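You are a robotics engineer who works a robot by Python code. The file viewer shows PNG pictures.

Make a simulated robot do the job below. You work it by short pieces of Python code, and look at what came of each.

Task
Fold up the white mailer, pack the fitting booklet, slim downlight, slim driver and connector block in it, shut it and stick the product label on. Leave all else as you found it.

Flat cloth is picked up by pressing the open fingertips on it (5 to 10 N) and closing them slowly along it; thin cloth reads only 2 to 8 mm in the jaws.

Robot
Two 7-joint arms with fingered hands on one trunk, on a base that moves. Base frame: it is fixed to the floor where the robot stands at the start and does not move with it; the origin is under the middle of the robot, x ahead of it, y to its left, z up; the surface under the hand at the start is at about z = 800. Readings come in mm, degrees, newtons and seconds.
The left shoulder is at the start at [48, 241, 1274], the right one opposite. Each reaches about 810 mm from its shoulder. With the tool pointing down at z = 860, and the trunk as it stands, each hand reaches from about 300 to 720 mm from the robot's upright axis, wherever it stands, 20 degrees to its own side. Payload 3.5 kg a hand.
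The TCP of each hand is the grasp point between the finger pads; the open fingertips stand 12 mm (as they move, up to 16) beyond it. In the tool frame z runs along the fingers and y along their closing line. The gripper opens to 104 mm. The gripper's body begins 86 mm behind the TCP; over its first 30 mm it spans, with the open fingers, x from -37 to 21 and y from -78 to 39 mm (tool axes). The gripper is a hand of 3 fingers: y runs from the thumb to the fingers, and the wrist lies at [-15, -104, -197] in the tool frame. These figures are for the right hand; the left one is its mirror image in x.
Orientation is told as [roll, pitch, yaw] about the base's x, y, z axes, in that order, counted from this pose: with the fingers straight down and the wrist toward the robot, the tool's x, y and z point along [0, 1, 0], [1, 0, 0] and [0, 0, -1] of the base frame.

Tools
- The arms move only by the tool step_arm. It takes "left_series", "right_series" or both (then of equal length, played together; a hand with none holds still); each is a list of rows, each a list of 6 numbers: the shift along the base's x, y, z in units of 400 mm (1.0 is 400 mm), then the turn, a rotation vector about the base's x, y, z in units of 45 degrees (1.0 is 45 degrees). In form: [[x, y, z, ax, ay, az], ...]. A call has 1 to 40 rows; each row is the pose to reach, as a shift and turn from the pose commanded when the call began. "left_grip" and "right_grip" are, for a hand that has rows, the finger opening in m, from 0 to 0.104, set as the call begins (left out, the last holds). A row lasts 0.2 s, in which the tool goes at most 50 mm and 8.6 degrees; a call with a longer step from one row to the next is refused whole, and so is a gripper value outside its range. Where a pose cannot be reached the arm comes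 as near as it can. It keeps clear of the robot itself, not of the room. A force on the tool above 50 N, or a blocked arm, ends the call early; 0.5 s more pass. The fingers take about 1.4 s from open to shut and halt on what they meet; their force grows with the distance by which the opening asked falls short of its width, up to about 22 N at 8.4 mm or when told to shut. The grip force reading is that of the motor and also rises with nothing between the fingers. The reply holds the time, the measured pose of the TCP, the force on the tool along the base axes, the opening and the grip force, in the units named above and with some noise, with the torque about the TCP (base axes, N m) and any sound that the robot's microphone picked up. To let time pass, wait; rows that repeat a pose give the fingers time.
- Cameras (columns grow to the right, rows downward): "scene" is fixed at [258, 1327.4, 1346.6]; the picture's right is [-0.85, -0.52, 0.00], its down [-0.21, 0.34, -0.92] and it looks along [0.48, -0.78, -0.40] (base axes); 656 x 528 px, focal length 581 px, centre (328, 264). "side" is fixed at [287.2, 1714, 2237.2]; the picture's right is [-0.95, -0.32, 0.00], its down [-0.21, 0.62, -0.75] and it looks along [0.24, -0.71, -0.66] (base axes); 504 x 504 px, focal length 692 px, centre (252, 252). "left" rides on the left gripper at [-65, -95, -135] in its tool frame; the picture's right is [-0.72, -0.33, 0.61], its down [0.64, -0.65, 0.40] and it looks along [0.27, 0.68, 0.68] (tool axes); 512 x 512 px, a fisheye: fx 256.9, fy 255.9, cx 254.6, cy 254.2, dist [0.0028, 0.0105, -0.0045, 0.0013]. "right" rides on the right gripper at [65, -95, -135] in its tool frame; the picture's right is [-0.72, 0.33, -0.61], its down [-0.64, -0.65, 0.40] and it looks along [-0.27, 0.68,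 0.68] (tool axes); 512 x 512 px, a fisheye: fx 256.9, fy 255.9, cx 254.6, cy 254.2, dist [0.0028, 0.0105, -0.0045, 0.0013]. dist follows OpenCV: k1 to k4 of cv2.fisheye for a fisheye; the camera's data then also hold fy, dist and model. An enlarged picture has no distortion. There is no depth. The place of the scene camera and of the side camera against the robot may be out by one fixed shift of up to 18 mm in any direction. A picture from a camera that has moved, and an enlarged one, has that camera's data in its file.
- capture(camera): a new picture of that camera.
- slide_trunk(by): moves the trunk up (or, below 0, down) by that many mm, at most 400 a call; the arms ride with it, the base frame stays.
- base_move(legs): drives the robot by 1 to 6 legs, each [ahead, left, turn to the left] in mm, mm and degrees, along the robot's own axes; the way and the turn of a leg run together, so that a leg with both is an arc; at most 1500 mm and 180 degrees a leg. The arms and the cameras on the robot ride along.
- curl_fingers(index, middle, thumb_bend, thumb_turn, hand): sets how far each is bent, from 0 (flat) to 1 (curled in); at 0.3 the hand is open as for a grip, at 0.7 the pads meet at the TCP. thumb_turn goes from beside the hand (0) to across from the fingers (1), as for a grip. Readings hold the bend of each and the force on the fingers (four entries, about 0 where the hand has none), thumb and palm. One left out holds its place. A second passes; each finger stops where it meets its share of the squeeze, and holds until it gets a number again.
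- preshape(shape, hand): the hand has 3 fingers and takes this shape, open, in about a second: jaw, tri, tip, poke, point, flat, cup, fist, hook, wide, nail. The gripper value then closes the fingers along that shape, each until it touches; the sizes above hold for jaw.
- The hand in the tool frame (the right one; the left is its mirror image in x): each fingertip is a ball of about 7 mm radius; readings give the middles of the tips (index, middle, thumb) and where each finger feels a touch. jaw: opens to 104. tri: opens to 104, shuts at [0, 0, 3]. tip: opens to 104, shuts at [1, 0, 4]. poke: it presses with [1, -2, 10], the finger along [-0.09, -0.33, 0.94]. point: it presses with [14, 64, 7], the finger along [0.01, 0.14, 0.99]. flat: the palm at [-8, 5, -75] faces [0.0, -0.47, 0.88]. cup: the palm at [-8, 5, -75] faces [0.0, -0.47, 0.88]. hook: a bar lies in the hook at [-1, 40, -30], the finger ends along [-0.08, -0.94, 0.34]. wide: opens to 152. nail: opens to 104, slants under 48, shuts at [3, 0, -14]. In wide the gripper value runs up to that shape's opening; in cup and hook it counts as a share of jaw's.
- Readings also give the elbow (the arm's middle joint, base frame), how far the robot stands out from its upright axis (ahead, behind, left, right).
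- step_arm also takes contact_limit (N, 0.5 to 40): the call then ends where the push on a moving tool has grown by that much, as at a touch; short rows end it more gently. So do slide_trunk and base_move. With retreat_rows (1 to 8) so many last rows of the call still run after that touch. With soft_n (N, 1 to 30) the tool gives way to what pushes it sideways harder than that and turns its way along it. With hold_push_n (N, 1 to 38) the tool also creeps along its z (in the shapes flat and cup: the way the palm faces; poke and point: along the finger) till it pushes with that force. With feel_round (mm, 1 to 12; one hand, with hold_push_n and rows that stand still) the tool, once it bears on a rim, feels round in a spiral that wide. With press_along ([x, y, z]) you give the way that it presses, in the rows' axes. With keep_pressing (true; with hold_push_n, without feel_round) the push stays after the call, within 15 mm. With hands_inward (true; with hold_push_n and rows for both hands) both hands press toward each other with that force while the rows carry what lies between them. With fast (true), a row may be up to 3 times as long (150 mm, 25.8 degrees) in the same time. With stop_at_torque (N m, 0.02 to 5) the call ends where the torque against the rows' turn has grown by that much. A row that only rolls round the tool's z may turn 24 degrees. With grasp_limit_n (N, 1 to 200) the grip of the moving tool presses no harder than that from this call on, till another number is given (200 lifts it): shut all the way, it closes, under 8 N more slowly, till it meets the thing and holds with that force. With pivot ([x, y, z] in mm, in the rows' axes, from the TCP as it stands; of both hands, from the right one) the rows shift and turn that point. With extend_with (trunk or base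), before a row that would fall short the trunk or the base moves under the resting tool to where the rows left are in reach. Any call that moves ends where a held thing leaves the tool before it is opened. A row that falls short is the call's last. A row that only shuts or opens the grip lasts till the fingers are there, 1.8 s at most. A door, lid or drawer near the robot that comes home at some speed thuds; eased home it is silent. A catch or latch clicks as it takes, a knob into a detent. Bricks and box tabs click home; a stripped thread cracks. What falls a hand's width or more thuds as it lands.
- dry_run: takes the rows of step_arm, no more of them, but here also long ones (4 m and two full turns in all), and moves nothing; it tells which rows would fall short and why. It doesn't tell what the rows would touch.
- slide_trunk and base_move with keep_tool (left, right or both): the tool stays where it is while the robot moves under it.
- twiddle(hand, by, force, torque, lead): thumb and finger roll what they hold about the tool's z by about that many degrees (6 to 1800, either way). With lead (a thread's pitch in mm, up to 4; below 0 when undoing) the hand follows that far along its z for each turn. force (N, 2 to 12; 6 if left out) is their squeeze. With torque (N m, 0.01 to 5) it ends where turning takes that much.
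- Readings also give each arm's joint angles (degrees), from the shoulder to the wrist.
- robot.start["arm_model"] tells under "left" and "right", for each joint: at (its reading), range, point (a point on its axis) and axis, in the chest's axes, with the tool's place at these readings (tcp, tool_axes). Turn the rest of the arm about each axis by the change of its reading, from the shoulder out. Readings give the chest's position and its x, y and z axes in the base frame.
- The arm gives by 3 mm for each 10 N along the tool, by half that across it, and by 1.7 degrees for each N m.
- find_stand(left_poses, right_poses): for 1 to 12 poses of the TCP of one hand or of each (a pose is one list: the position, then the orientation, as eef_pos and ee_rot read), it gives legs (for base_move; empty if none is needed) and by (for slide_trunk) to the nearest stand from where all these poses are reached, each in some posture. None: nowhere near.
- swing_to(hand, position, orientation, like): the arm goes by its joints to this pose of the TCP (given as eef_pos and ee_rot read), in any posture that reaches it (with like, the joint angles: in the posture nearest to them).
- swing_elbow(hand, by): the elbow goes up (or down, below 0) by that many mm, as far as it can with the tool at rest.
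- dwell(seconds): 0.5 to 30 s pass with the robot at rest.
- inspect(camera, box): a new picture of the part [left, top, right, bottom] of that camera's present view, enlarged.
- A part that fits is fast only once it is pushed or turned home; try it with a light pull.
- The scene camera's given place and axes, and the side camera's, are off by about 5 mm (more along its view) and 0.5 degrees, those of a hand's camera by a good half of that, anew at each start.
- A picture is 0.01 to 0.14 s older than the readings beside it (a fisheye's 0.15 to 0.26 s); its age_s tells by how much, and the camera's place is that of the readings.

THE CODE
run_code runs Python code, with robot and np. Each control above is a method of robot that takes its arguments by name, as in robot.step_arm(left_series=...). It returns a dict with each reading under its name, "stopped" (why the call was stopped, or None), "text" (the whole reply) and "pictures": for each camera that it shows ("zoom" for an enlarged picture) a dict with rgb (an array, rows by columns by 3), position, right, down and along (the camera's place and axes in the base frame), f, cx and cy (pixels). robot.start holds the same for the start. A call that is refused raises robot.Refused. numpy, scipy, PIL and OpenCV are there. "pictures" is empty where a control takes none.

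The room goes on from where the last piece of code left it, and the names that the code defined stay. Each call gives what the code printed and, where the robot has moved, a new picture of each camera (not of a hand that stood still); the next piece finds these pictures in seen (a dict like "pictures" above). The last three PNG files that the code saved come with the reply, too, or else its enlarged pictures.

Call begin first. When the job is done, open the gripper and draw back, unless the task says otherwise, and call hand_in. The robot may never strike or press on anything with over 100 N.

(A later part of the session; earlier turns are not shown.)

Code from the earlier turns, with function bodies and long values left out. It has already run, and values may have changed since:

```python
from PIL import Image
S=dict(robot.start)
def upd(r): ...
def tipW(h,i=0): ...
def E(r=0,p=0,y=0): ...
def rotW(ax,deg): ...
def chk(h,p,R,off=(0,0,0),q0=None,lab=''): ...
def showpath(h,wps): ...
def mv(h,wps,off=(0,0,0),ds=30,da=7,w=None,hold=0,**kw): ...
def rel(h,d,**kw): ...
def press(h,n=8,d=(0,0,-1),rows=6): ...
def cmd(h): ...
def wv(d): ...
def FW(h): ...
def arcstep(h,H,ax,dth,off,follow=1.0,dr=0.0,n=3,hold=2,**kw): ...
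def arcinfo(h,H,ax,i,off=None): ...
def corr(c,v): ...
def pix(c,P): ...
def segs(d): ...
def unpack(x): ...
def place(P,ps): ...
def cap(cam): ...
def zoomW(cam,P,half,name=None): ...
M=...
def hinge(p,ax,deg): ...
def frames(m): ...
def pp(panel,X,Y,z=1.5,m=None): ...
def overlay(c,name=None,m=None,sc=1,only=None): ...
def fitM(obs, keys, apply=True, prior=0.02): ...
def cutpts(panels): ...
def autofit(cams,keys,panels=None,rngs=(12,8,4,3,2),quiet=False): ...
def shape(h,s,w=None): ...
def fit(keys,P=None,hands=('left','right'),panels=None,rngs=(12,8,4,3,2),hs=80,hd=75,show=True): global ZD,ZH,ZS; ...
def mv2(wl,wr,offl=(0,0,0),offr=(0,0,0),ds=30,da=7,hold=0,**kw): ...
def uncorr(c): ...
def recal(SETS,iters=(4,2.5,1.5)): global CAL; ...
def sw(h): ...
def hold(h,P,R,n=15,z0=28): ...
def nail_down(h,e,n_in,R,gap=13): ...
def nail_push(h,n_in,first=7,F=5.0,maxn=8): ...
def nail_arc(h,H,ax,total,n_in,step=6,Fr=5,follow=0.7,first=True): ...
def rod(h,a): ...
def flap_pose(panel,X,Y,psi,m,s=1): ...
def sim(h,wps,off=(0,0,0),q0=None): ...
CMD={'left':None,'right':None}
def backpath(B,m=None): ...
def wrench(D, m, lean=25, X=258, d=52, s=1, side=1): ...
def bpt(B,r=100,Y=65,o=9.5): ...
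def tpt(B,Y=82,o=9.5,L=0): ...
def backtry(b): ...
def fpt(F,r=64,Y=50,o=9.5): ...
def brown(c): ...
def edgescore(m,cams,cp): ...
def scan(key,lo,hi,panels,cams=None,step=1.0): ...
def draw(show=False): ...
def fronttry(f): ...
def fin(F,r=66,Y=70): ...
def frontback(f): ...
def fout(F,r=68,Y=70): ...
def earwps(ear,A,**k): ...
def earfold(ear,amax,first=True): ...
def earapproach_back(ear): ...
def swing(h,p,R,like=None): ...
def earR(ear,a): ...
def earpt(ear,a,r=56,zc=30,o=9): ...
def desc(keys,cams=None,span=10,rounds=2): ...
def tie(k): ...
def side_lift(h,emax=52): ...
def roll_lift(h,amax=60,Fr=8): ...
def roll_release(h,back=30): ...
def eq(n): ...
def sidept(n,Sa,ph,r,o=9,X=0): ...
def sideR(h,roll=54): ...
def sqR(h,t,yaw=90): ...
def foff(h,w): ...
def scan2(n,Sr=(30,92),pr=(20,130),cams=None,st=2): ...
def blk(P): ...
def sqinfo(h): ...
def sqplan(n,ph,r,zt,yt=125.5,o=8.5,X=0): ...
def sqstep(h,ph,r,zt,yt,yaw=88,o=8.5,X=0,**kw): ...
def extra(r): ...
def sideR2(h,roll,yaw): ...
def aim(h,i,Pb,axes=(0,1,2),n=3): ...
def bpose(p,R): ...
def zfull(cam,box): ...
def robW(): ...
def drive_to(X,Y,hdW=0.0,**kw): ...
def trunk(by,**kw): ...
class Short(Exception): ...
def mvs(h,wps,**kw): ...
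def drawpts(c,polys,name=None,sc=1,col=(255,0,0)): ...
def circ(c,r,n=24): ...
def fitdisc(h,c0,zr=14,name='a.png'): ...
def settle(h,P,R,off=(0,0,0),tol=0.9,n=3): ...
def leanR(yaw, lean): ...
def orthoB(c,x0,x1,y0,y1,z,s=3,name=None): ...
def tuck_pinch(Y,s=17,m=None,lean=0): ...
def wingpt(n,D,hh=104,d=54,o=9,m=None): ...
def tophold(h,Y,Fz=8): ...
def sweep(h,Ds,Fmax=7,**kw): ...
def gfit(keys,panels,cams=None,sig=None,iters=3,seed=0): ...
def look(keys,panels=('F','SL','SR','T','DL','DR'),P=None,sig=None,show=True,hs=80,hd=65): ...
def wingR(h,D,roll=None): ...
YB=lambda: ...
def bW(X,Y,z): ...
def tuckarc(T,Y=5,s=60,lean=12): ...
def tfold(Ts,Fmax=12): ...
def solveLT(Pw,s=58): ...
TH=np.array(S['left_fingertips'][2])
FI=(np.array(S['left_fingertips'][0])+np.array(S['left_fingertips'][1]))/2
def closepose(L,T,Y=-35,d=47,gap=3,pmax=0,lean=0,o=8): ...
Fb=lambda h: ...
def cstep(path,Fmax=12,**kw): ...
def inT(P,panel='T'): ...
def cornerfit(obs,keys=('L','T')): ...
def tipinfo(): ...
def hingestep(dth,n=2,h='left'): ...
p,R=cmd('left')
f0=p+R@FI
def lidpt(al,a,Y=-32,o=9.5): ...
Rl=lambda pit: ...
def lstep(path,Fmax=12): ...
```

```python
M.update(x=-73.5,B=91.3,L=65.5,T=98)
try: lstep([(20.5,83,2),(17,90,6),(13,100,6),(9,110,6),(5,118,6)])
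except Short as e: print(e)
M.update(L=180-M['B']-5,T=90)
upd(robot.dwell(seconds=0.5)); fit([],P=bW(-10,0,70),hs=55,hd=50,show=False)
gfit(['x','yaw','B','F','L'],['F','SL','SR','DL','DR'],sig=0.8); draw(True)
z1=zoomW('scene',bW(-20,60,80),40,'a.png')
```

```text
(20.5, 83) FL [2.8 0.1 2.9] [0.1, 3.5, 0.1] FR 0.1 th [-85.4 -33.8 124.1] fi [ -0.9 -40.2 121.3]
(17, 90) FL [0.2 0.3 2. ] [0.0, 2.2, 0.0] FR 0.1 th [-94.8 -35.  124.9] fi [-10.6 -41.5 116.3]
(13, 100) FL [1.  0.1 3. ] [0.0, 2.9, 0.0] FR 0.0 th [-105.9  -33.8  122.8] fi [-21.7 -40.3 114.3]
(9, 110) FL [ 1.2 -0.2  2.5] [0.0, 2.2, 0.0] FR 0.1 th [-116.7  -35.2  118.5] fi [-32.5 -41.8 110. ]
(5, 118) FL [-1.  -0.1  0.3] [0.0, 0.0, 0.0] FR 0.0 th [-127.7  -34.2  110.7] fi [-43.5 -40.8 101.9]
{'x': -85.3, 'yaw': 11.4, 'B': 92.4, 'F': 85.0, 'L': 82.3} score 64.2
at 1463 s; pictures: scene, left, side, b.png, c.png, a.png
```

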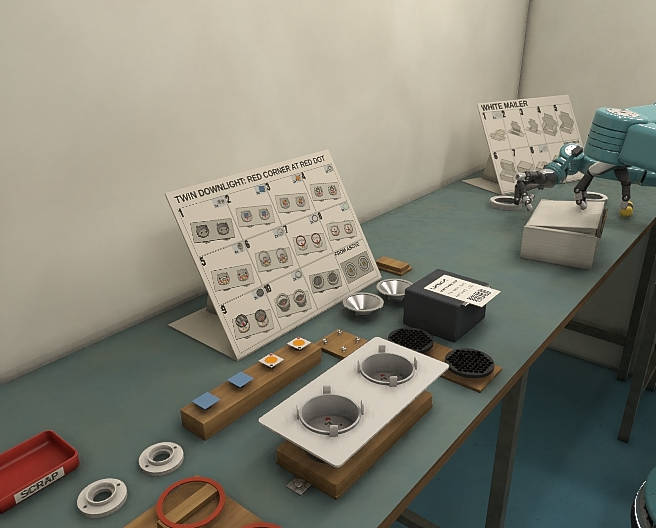

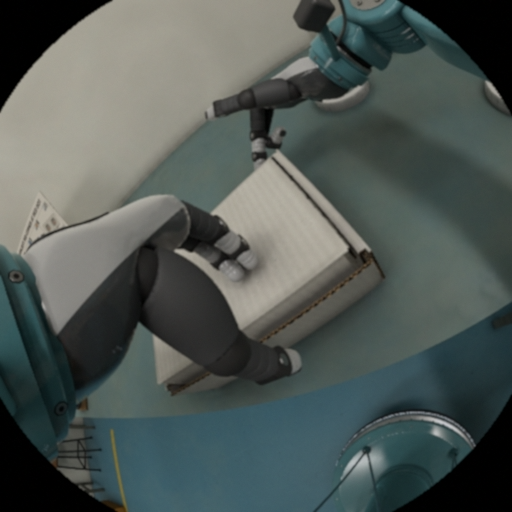

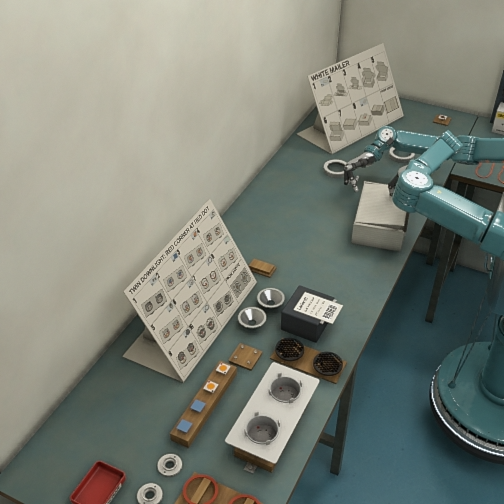

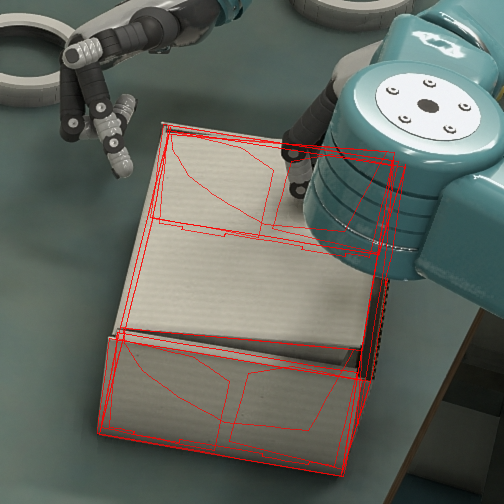

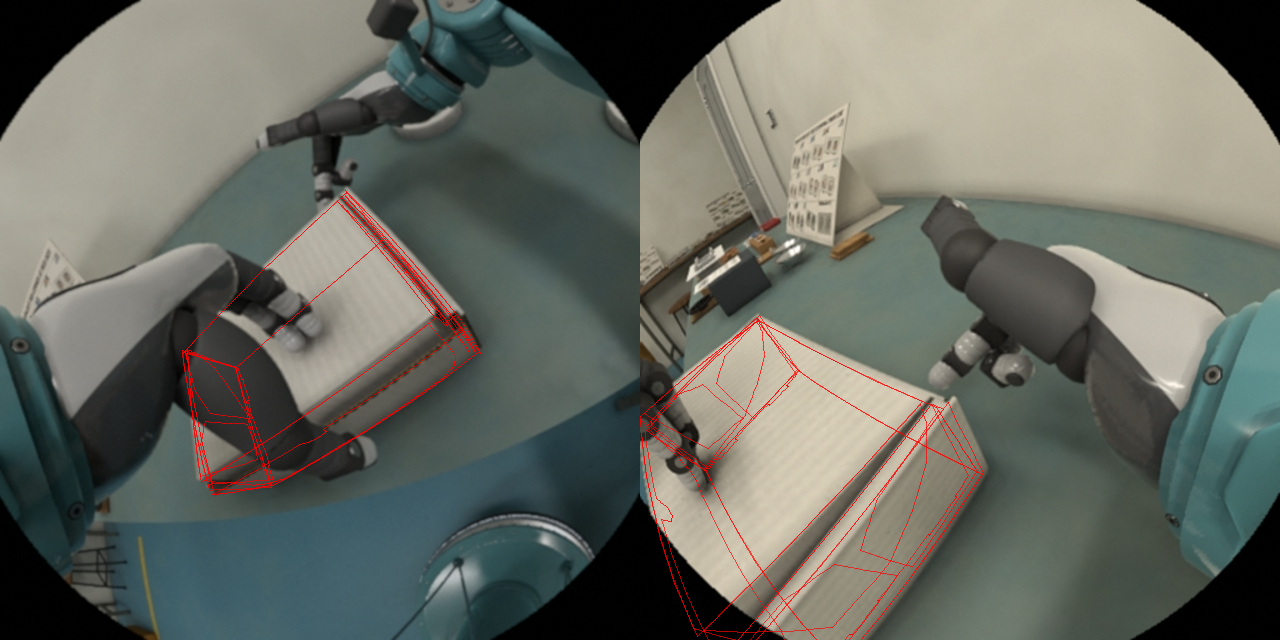

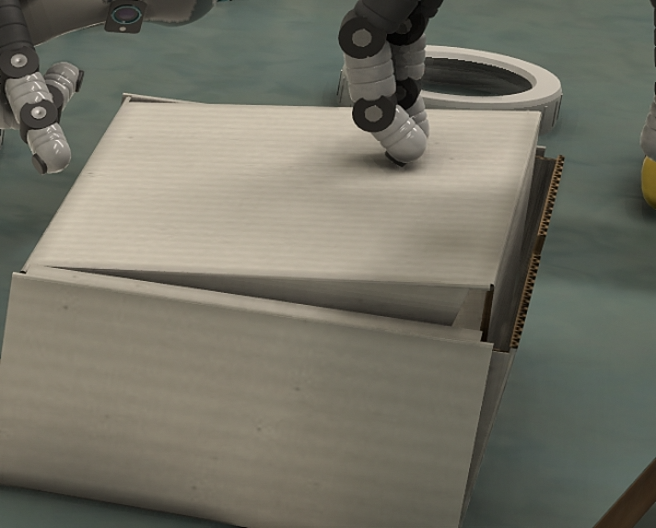

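```python
for k in range(10):
    rel('left',[0,0,-2.5],hold=2)
    print(Fb('left'),[S['left_finger forces'][i] for i in(0,1,4)],blk(tipW('left',0)).round(1))
    if sum(S['left_finger forces'][:2])>7: break
upd(robot.dwell(seconds=1.5))
M.update(L=180-M['B'])
z1=zoomW('scene',bW(-10,60,70),42,'a.png')
```

```text
[0.3 0.1 1.3] [0.0, 1.9, 0.0] [-30.5 -46.  100.3]
[ 0.3 -0.3  2.5] [0.0, 1.7, 0.1] [-30.5 -46.3  97.8]
[-0.2 -1.   1.6] [0.0, 1.5, 0.0] [-30.9 -46.   95.3]
[-0.2 -0.1  1.2] [0.0, 1.7, 0.0] [-31.7 -45.   93.5]
[ 0.3 -0.   0.2] [0.1, 0.0, 0.0] [-30.9 -45.3  88.8]
[ 0.4 -0.1  1.8] [1.5, 0.0, 0.1] [-32.2 -45.1  88. ]
[-1.1  1.1  3.4] [3.2, 0.1, 0.0] [-31.1 -45.   86.9]
[-0.4  1.5  6.8] [5.0, 2.6, 0.0] [-31.  -44.7  86.7]
at 1471 s; pictures: scene, left, side, a.png
```

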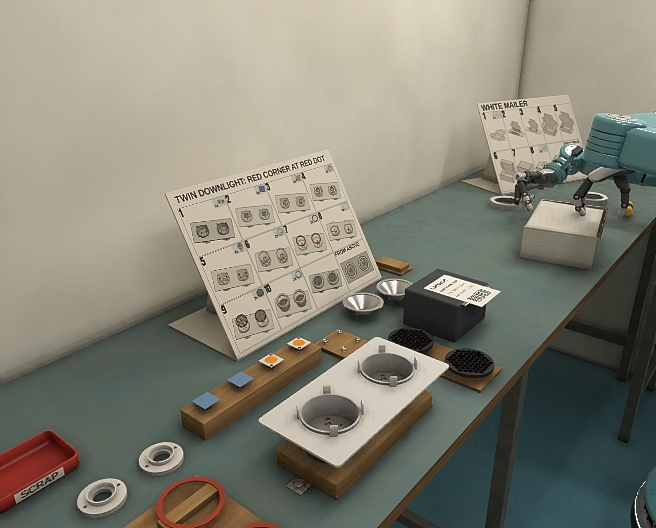

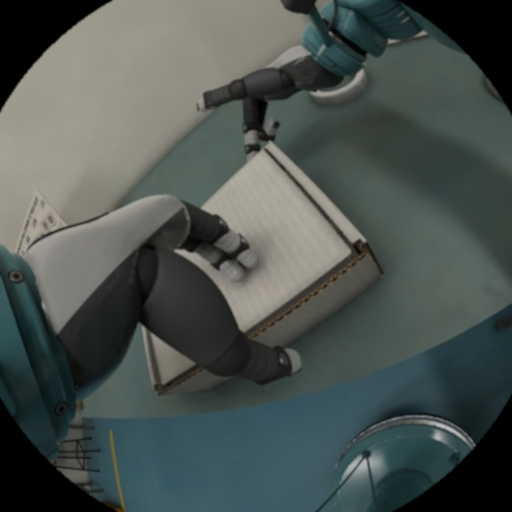

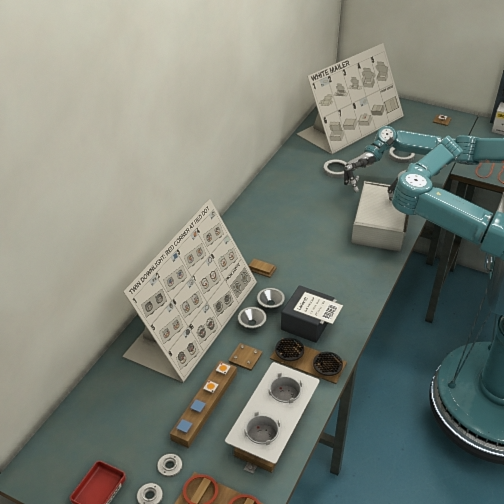

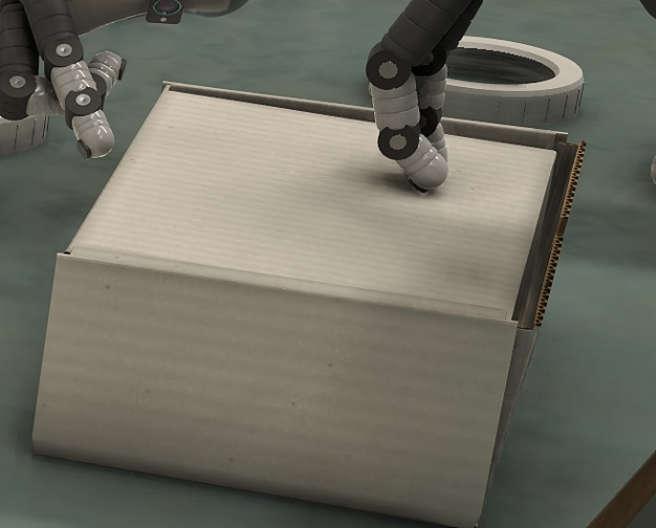

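```python
rel('left',[0,0,12],ds=3,hold=1)
rel('left',[0,0,70],ds=20)
upd(robot.dwell(seconds=5))
fit([],P=bW(-10,0,70),hs=55,hd=50,show=False)
gfit(['x','y','yaw','B','F','L'],['F','SL','SR','T'],sig=0.7); draw(True)
z1=zoomW('scene',bW(-10,60,70),42,'a.png')
```

```text
{'x': -86.3, 'y': -23.3, 'yaw': 11.7, 'B': 92.4, 'F': 85.3, 'L': 81.5} score 85.6
at 1479 s; pictures: scene, left, side, b.png, c.png, a.png
```

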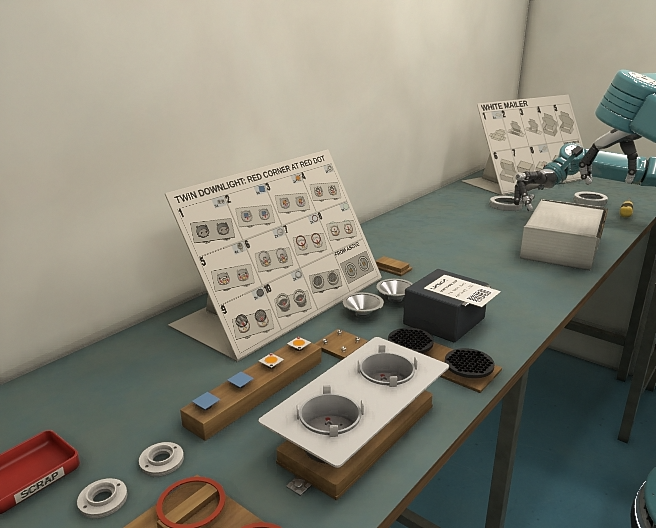

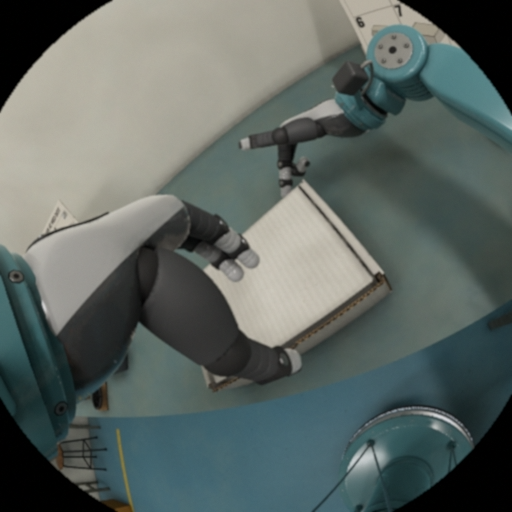

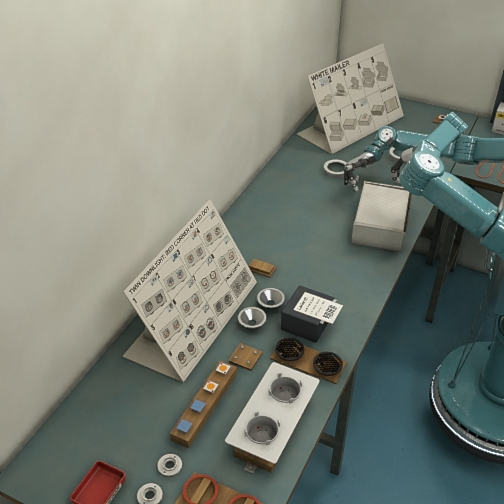

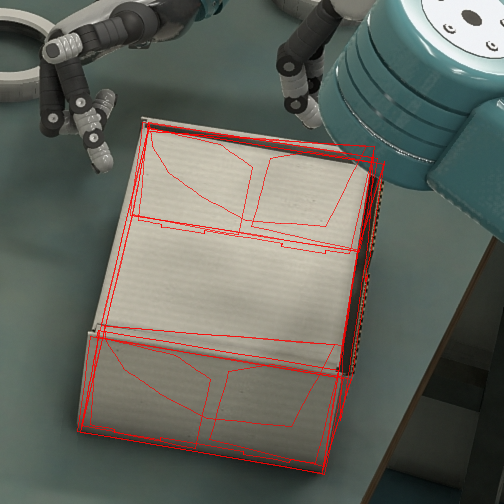

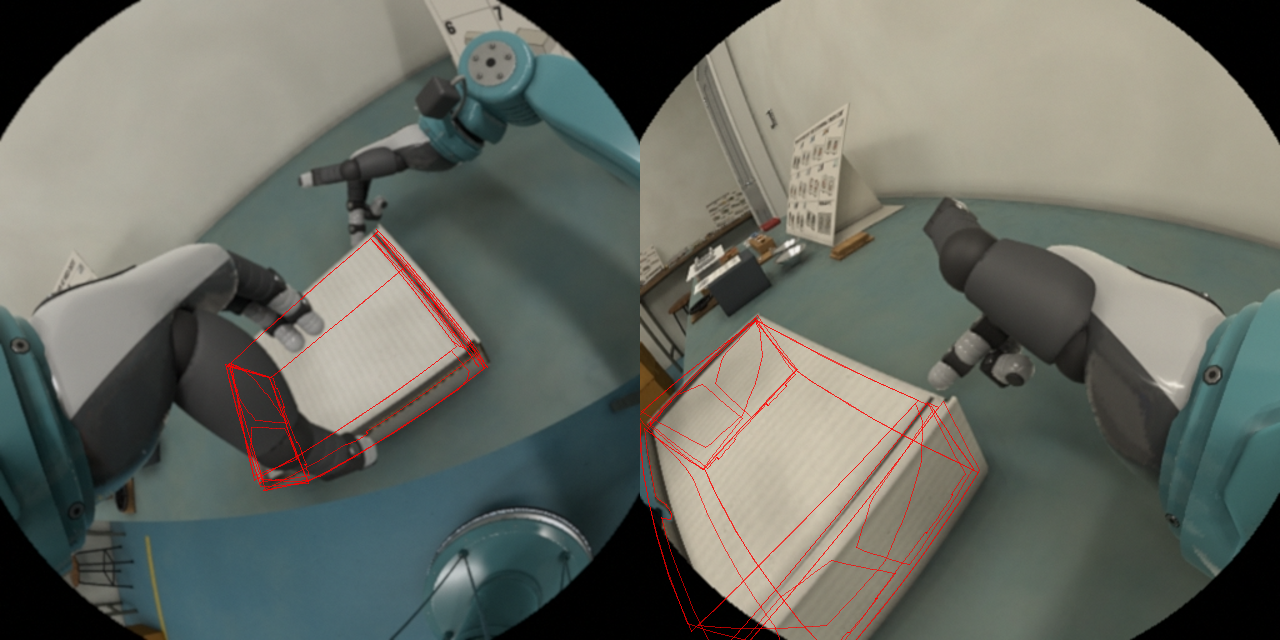

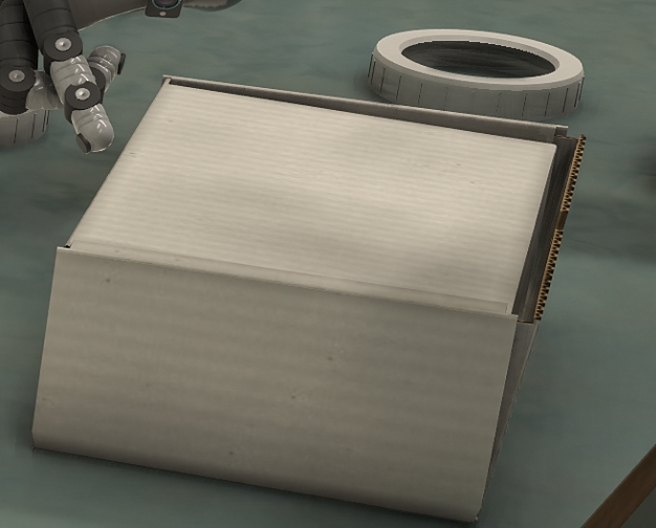

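```python
M.update(x=-84.5,y=-27,yaw=12.5,B=90,L=90.5,T=88,F=85)
gfit(['x','y','yaw','F'],['F','SL','SR','T'],sig=0.7); draw(True)
print(blk(tipW('right',0)))
Rt=Rl(-8)
chk('left',bW(-100,-65,66),Rt,TH)
print(blk(bW(-100,-65,66)+Rt@(FI-TH)))
Rt=Rl(-22)
chk('left',bW(-100,-65,66),Rt,TH)
print(blk(bW(-100,-65,66)+Rt@(FI-TH)))
```

```text
{'x': -88.2, 'y': -27.6, 'yaw': 11.0, 'F': 87.9} score 75.6
[103.88951454 -87.12568779  59.52648359]
 left err 0.0 0.0 q [ 117.  -10. -105.   99.   61.  -94.  122.] elbow [-219.  150.  342.] wrist [-264. -112.  256.]
[-15.74290748 -62.6         77.58910522]
 left err 0.0 0.0 q [ 119.  -17. -110.  102.   55. -102.  132.] elbow [-232.  120.  350.] wrist [-307. -121.  229.]
[-21.04936152 -62.6         97.62849481]
at 1479 s; pictures: a.png, b.png, c.png
```

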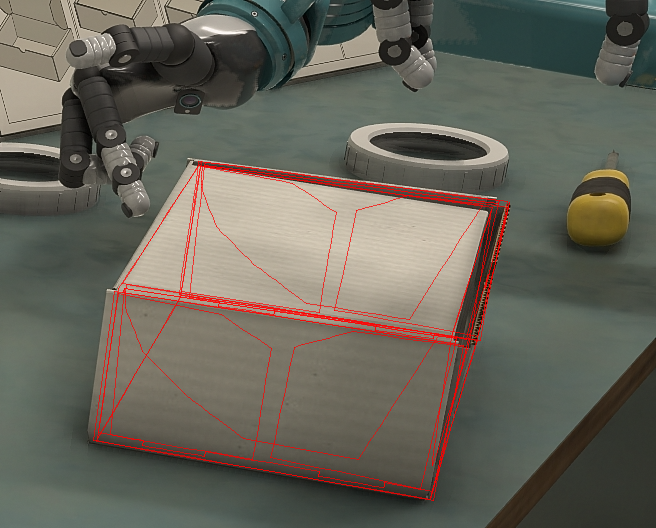

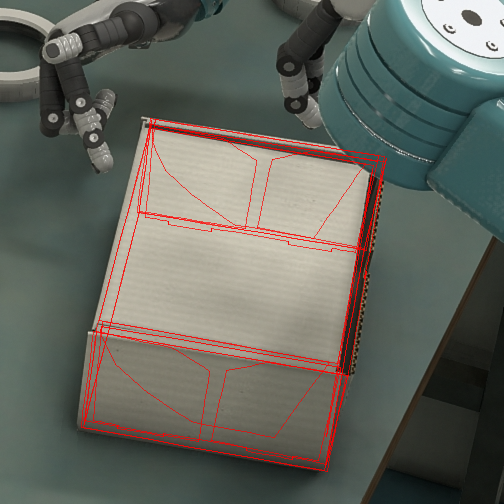

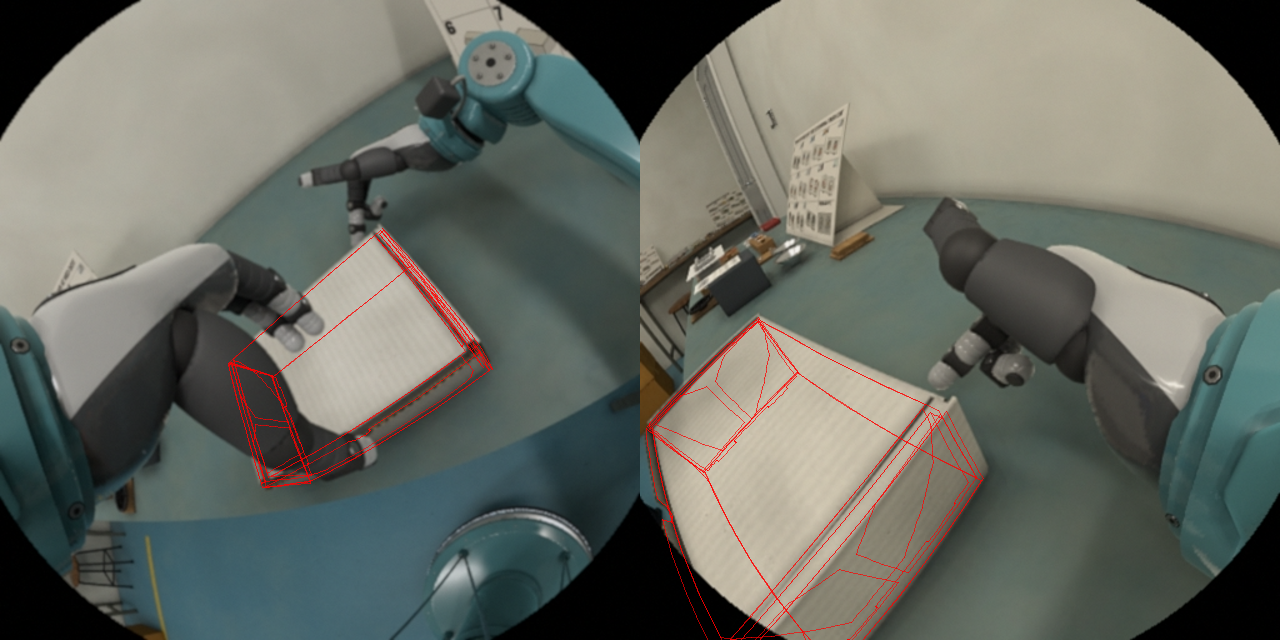

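```python
M.update(x=-83.5,yaw=11.3,F=84.5)
Rt=Rl(-22)
mvs('left',[(bW(-112,-65,120),Rt),(bW(-104,-65,66),Rt),(bW(-94,-65,66),Rt)],off=TH,ds=12,hold=1)
ex=frames(M)['floor'][:3,0]
for k in range(14):
    rel('left',ex*3,hold=2)
    print(Fb('left'),[S['left_finger forces'][i] for i in(0,1,4)],'FR',S['right_finger forces'][0],blk(tipW('left',2)).round(1),blk(tipW('right',0)).round(1))
    if S['left_finger forces'][4]>7.5: break
z1=zoomW('scene',bW(0,60,70),42,'a.png')
```

```text
[-0.  -0.5  0.2] [0.1, 0.0, 0.0] FR 0.0 [-92.2 -65.8  63.1] [ 98.7 -86.8  59.7]
[-0.3  0.4  0. ] [0.1, 0.0, 0.1] FR 0.0 [-87.6 -66.4  63.8] [ 98.7 -86.8  59.4]
[-0.7  0.4  0. ] [0.1, 0.0, 0.3] FR 0.1 [-86.  -66.4  64.7] [ 98.7 -86.8  59.6]
[ 0.2 -1.4  0. ] [0.1, 0.0, 0.8] FR 0.1 [-85.  -64.9  65.5] [ 98.7 -86.8  59.6]
[-1.8  0.6  0.1] [0.0, 0.0, 0.8] FR 0.0 [-80.3 -65.7  64.5] [ 98.6 -86.8  59.7]
[-0.3 -1.2 -0.5] [0.1, 0.0, 0.6] FR 0.0 [-76.9 -65.9  66. ] [ 98.7 -86.8  59.5]
[-0.7 -0.8  0.1] [0.0, 0.0, 0.9] FR 0.0 [-76.5 -66.3  65.9] [ 98.7 -86.8  59.5]
[-1.5  0.5 -0.6] [0.0, 0.0, 0.9] FR 0.1 [-72.2 -65.3  64.6] [ 99.4 -87.2  59.9]
[-1.   1.  -0.1] [0.0, 0.0, 1.8] FR 1.0 [-68.9 -66.   64.9] [ 99.6 -87.3  60. ]
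[-3.3 -0.9 -0.3] [0.0, 0.0, 3.3] FR 2.2 [-67.6 -65.7  65.4] [100.9 -85.5  60. ]
[-4.8 -0.4 -1. ] [0.0, 0.1, 4.8] FR 4.0 [-63.6 -66.4  64.1] [102.8 -85.7  58.6]
[-6.8  0.4  0. ] [0.0, 0.1, 6.6] FR 5.5 [-60.9 -67.1  63.7] [104.  -84.4  59.2]
[-8.2  0.9 -0.1] [0.0, 0.1, 8.0] FR 6.7 [-60.1 -66.8  63.4] [108.  -85.7  59.1]
at 1494 s; pictures: scene, left, side, a.png
```

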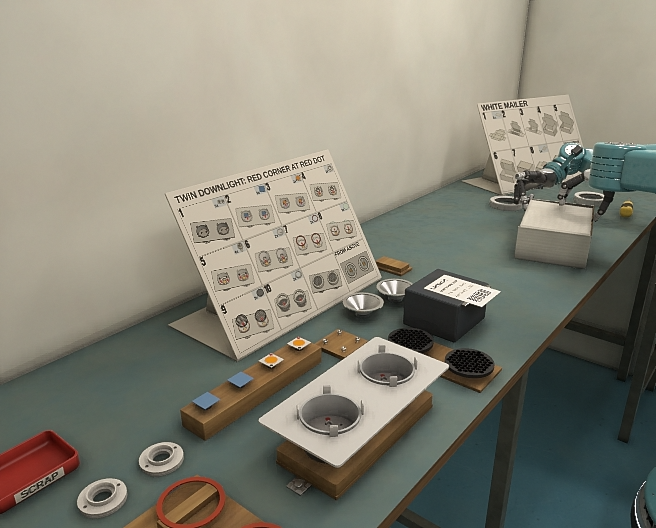

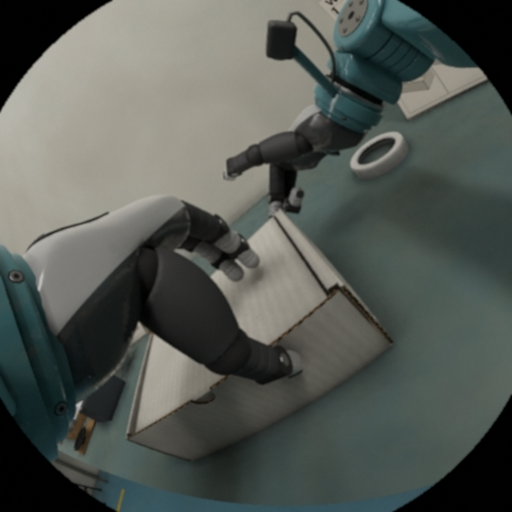

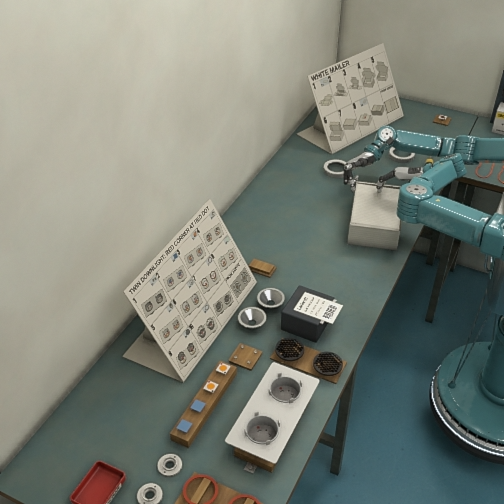

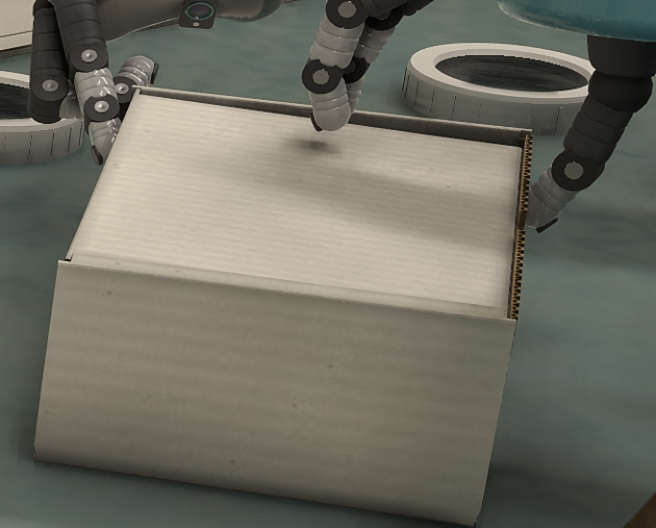

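```python
upd(robot.dwell(seconds=5))
rel('left',-ex*22,ds=2.5,hold=1)
rel('left',[-10,0,100],ds=20)
upd(robot.dwell(seconds=3))
z1=zoomW('scene',bW(10,60,70),42,'a.png')
z2=zoomW('side',bW(20,0,70),48,'b.png')
```

```text
at 1506 s; pictures: scene, left, side, a.png, b.png
```

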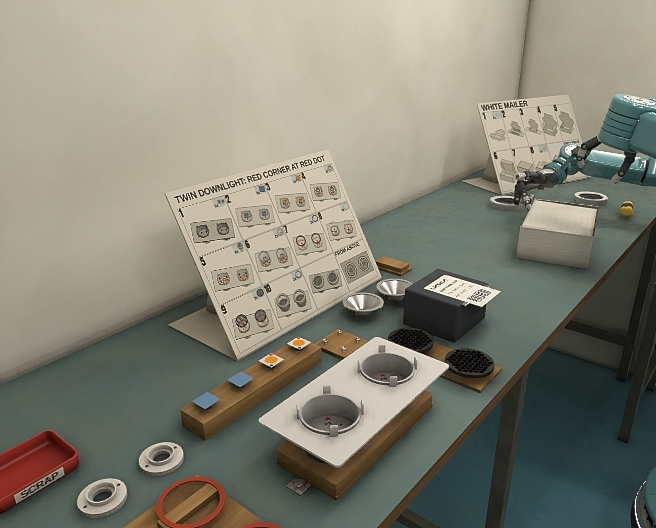

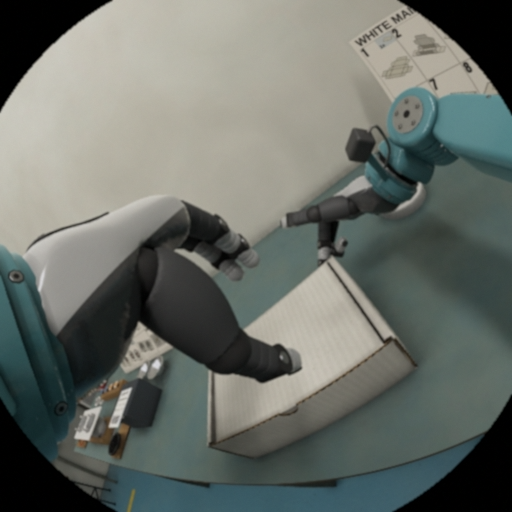

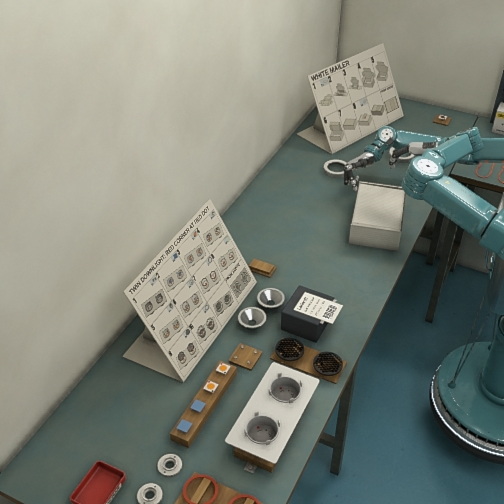

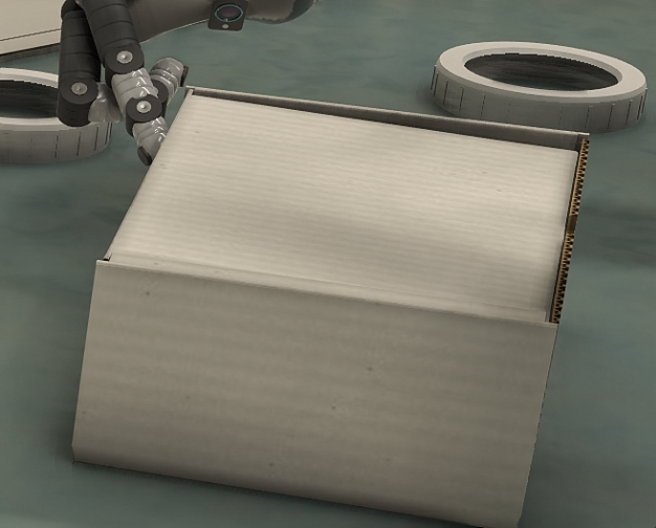

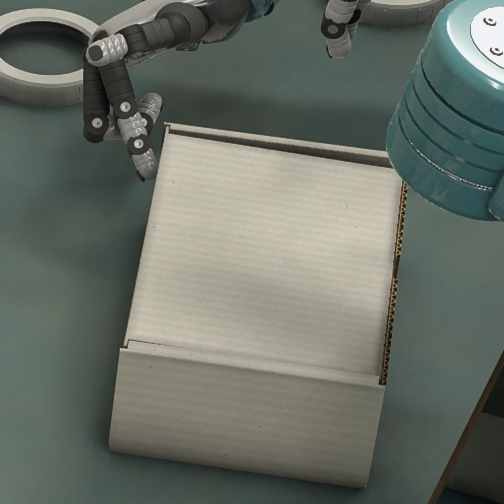

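```python
CMD['right']=None
p,R=cmd('right')
mvs('right',[(p+ex*6+[0,-15,0],R),(p+[5,-70,40],R),(p+[-60,-110,140],R)],ds=15)
shape('right','jaw',50); CMD['right']=None
wr=[(np.array([-130,-290,220.]),E(0,-25,-20))]
sim('right',wr); showpath('right',wr)
M.update(x=-62,y=-25,yaw=11,F=90,B=90,L=91,T=90)
look(['x','y','yaw'],panels=('F','SL','SR'),P=bW(0,0,60),sig=1.3,hs=55,hd=50)
z=zfull('scene',[535,140,600,192]); Image.fromarray(z['rgb']).save('b.png')
```

```text
[-130. -290.  220.] [  0. -25. -20.] err 10.0 3.9 q [  92.   59.  -54.  143.   44. -114.   79.] elb [-334. -496.  266.] wr [-283. -241.  369.]
[-130. -290.  220.] [  0. -25. -20.] cam [-242. -180.  302.] wrist [-302. -243.  355.]
{'x': -75.2, 'y': -22.3, 'yaw': 13.2} score 57.6
at 1513 s; pictures: scene, right, side, a.png, c.png, b.png
```

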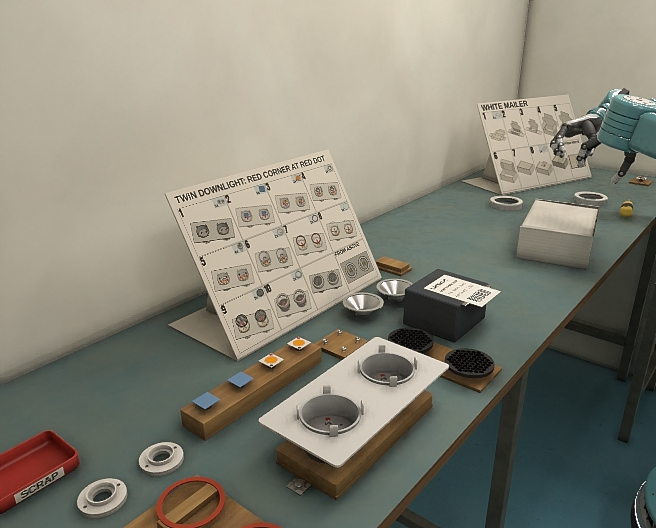

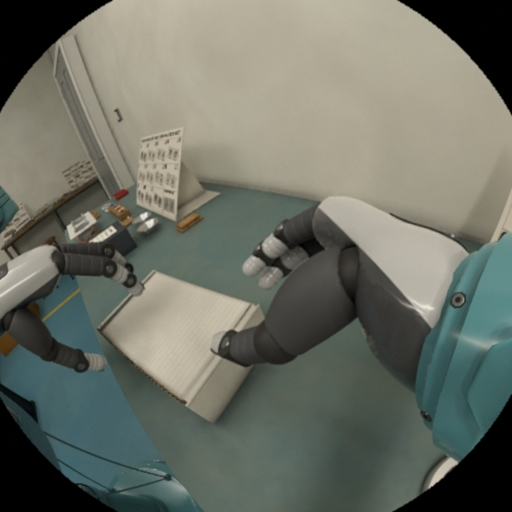

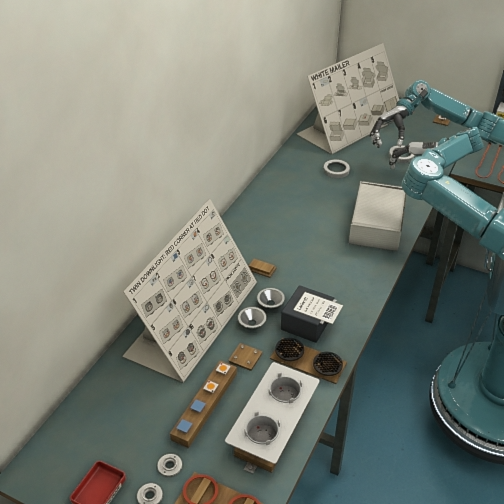

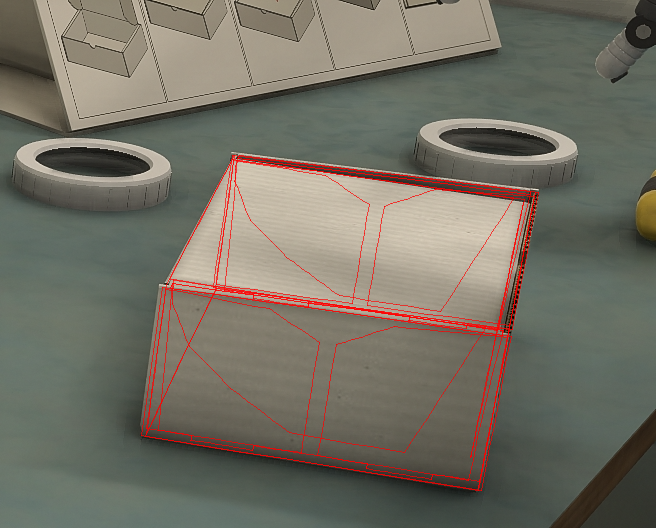

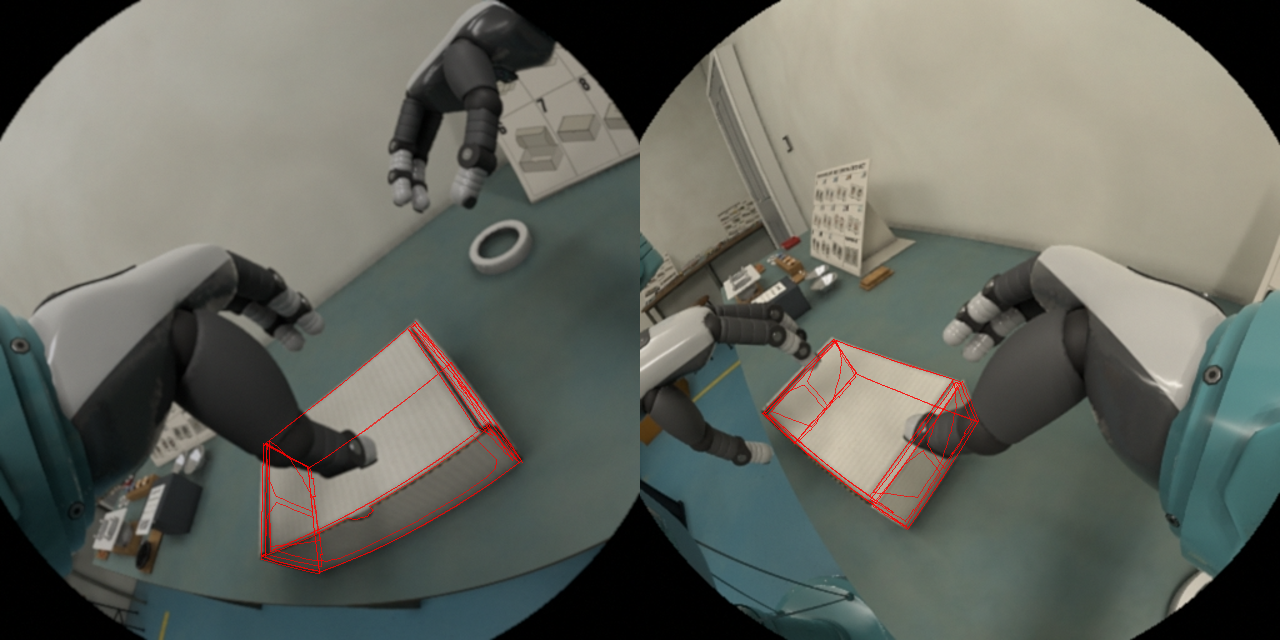

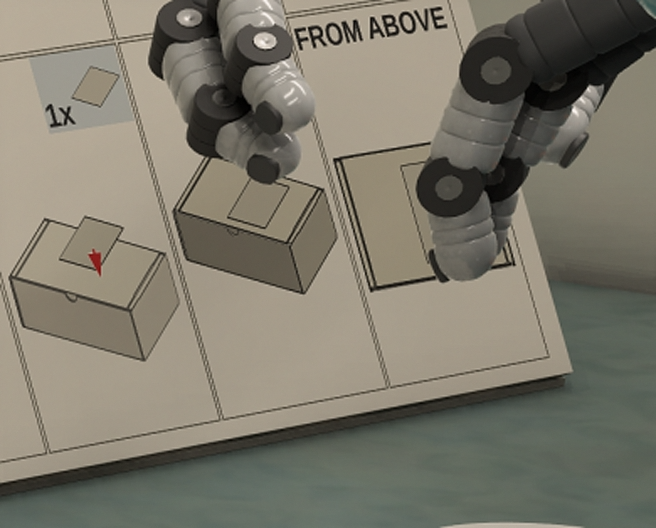

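```python
wr=[(np.array([-60,-300,240.]),E(15,0,-10)),(np.array([-40,-370,240.]),E(0,-10,-45))]
sim('right',wr); showpath('right',wr)
wl=[(np.array([-100,0,230.]),E(0,-5,15)),(np.array([-90,250,240.]),E(0,0,25))]
sim('left',wl); showpath('left',wl)
```

```text
[ -60. -300.  240.] [ 15.   0. -10.] err 0.0 0.0 q [ 89.  60. -41. 111.  71. -94.  56.] elb [-340. -500.  261.] wr [-174. -347.  427.]
[ -40. -370.  240.] [  0. -10. -45.] err 0.0 0.0 q [ 105.   54.  -65.  109.   48. -114.   79.] elb [-311. -479.  300.] wr [-148. -284.  416.]
[ -60. -300.  240.] [ 15.   0. -10.] cam [-149. -256.  387.] wrist [-174. -346.  426.]
[ -40. -370.  240.] [  0. -10. -45.] cam [ -77. -241.  356.] wrist [-147. -284.  416.]
[-100.    0.  230.] [ 0. -5. 15.] err 0.0 0.0 q [ 116.   10.  -76.  104.   63. -114.   99.] elb [-211.  256.  353.] wr [-221.  -17.  417.]
[-90. 250. 240.] [ 0.  0. 25.] err 0.0 0.0 q [ 113.   52.  -70.  118.   69. -110.   81.] elb [-302.  453.  329.] wr [-191.  220.  437.]
[-100.    0.  230.] [ 0. -5. 15.] cam [-186.  -90.  356.] wrist [-221.  -17.  417.]
[-90. 250. 240.] [ 0.  0. 25.] cam [-149.  151.  375.] wrist [-191.  220.  437.]
at 1513 s; pictures: none, as the robot has not moved
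```

```python
mvs('right',wr); mvs('left',wl); sw('right'); sw('left')
c=cap('right'); 
z=zfull('scene',[535,140,600,192]); Image.fromarray(z['rgb']).save('b.png')
Image.fromarray(c['rgb']).resize((900,900),Image.BICUBIC).save('a.png')
```

```text
right [-39.6, -370.6, 241.4] rpy [-0.0, -9.9, -44.7] F [-0.2, -0.6, -0.1] w 50.5 tips [[-12.0, -388.7, 242.5], [-24.5, -401.5, 243.0], [-62.1, -347.8, 233.0]] ff [0.0, 0.0, 0.1, 0.1] q [107, 55, -68, 108, 49, -112, 80] elb [-314.0, -480.0, 306.0]
left [-89.6, 249.3, 239.2] rpy [-0.2, 0.1, 25.0] F [0.1, 0.2, 0.6] w 69.8 tips [[-49.3, 262.0, 235.1], [-56.5, 276.9, 235.0], [-128.5, 231.3, 236.0]] ff [0.0, 0.0, 0.0, 0.1] q [132, 54, -93, 118, 77, -98, 85] elb [-328.0, 456.0, 377.0]
at 1520 s; pictures: scene, right, left, side, b.png, a.png
```

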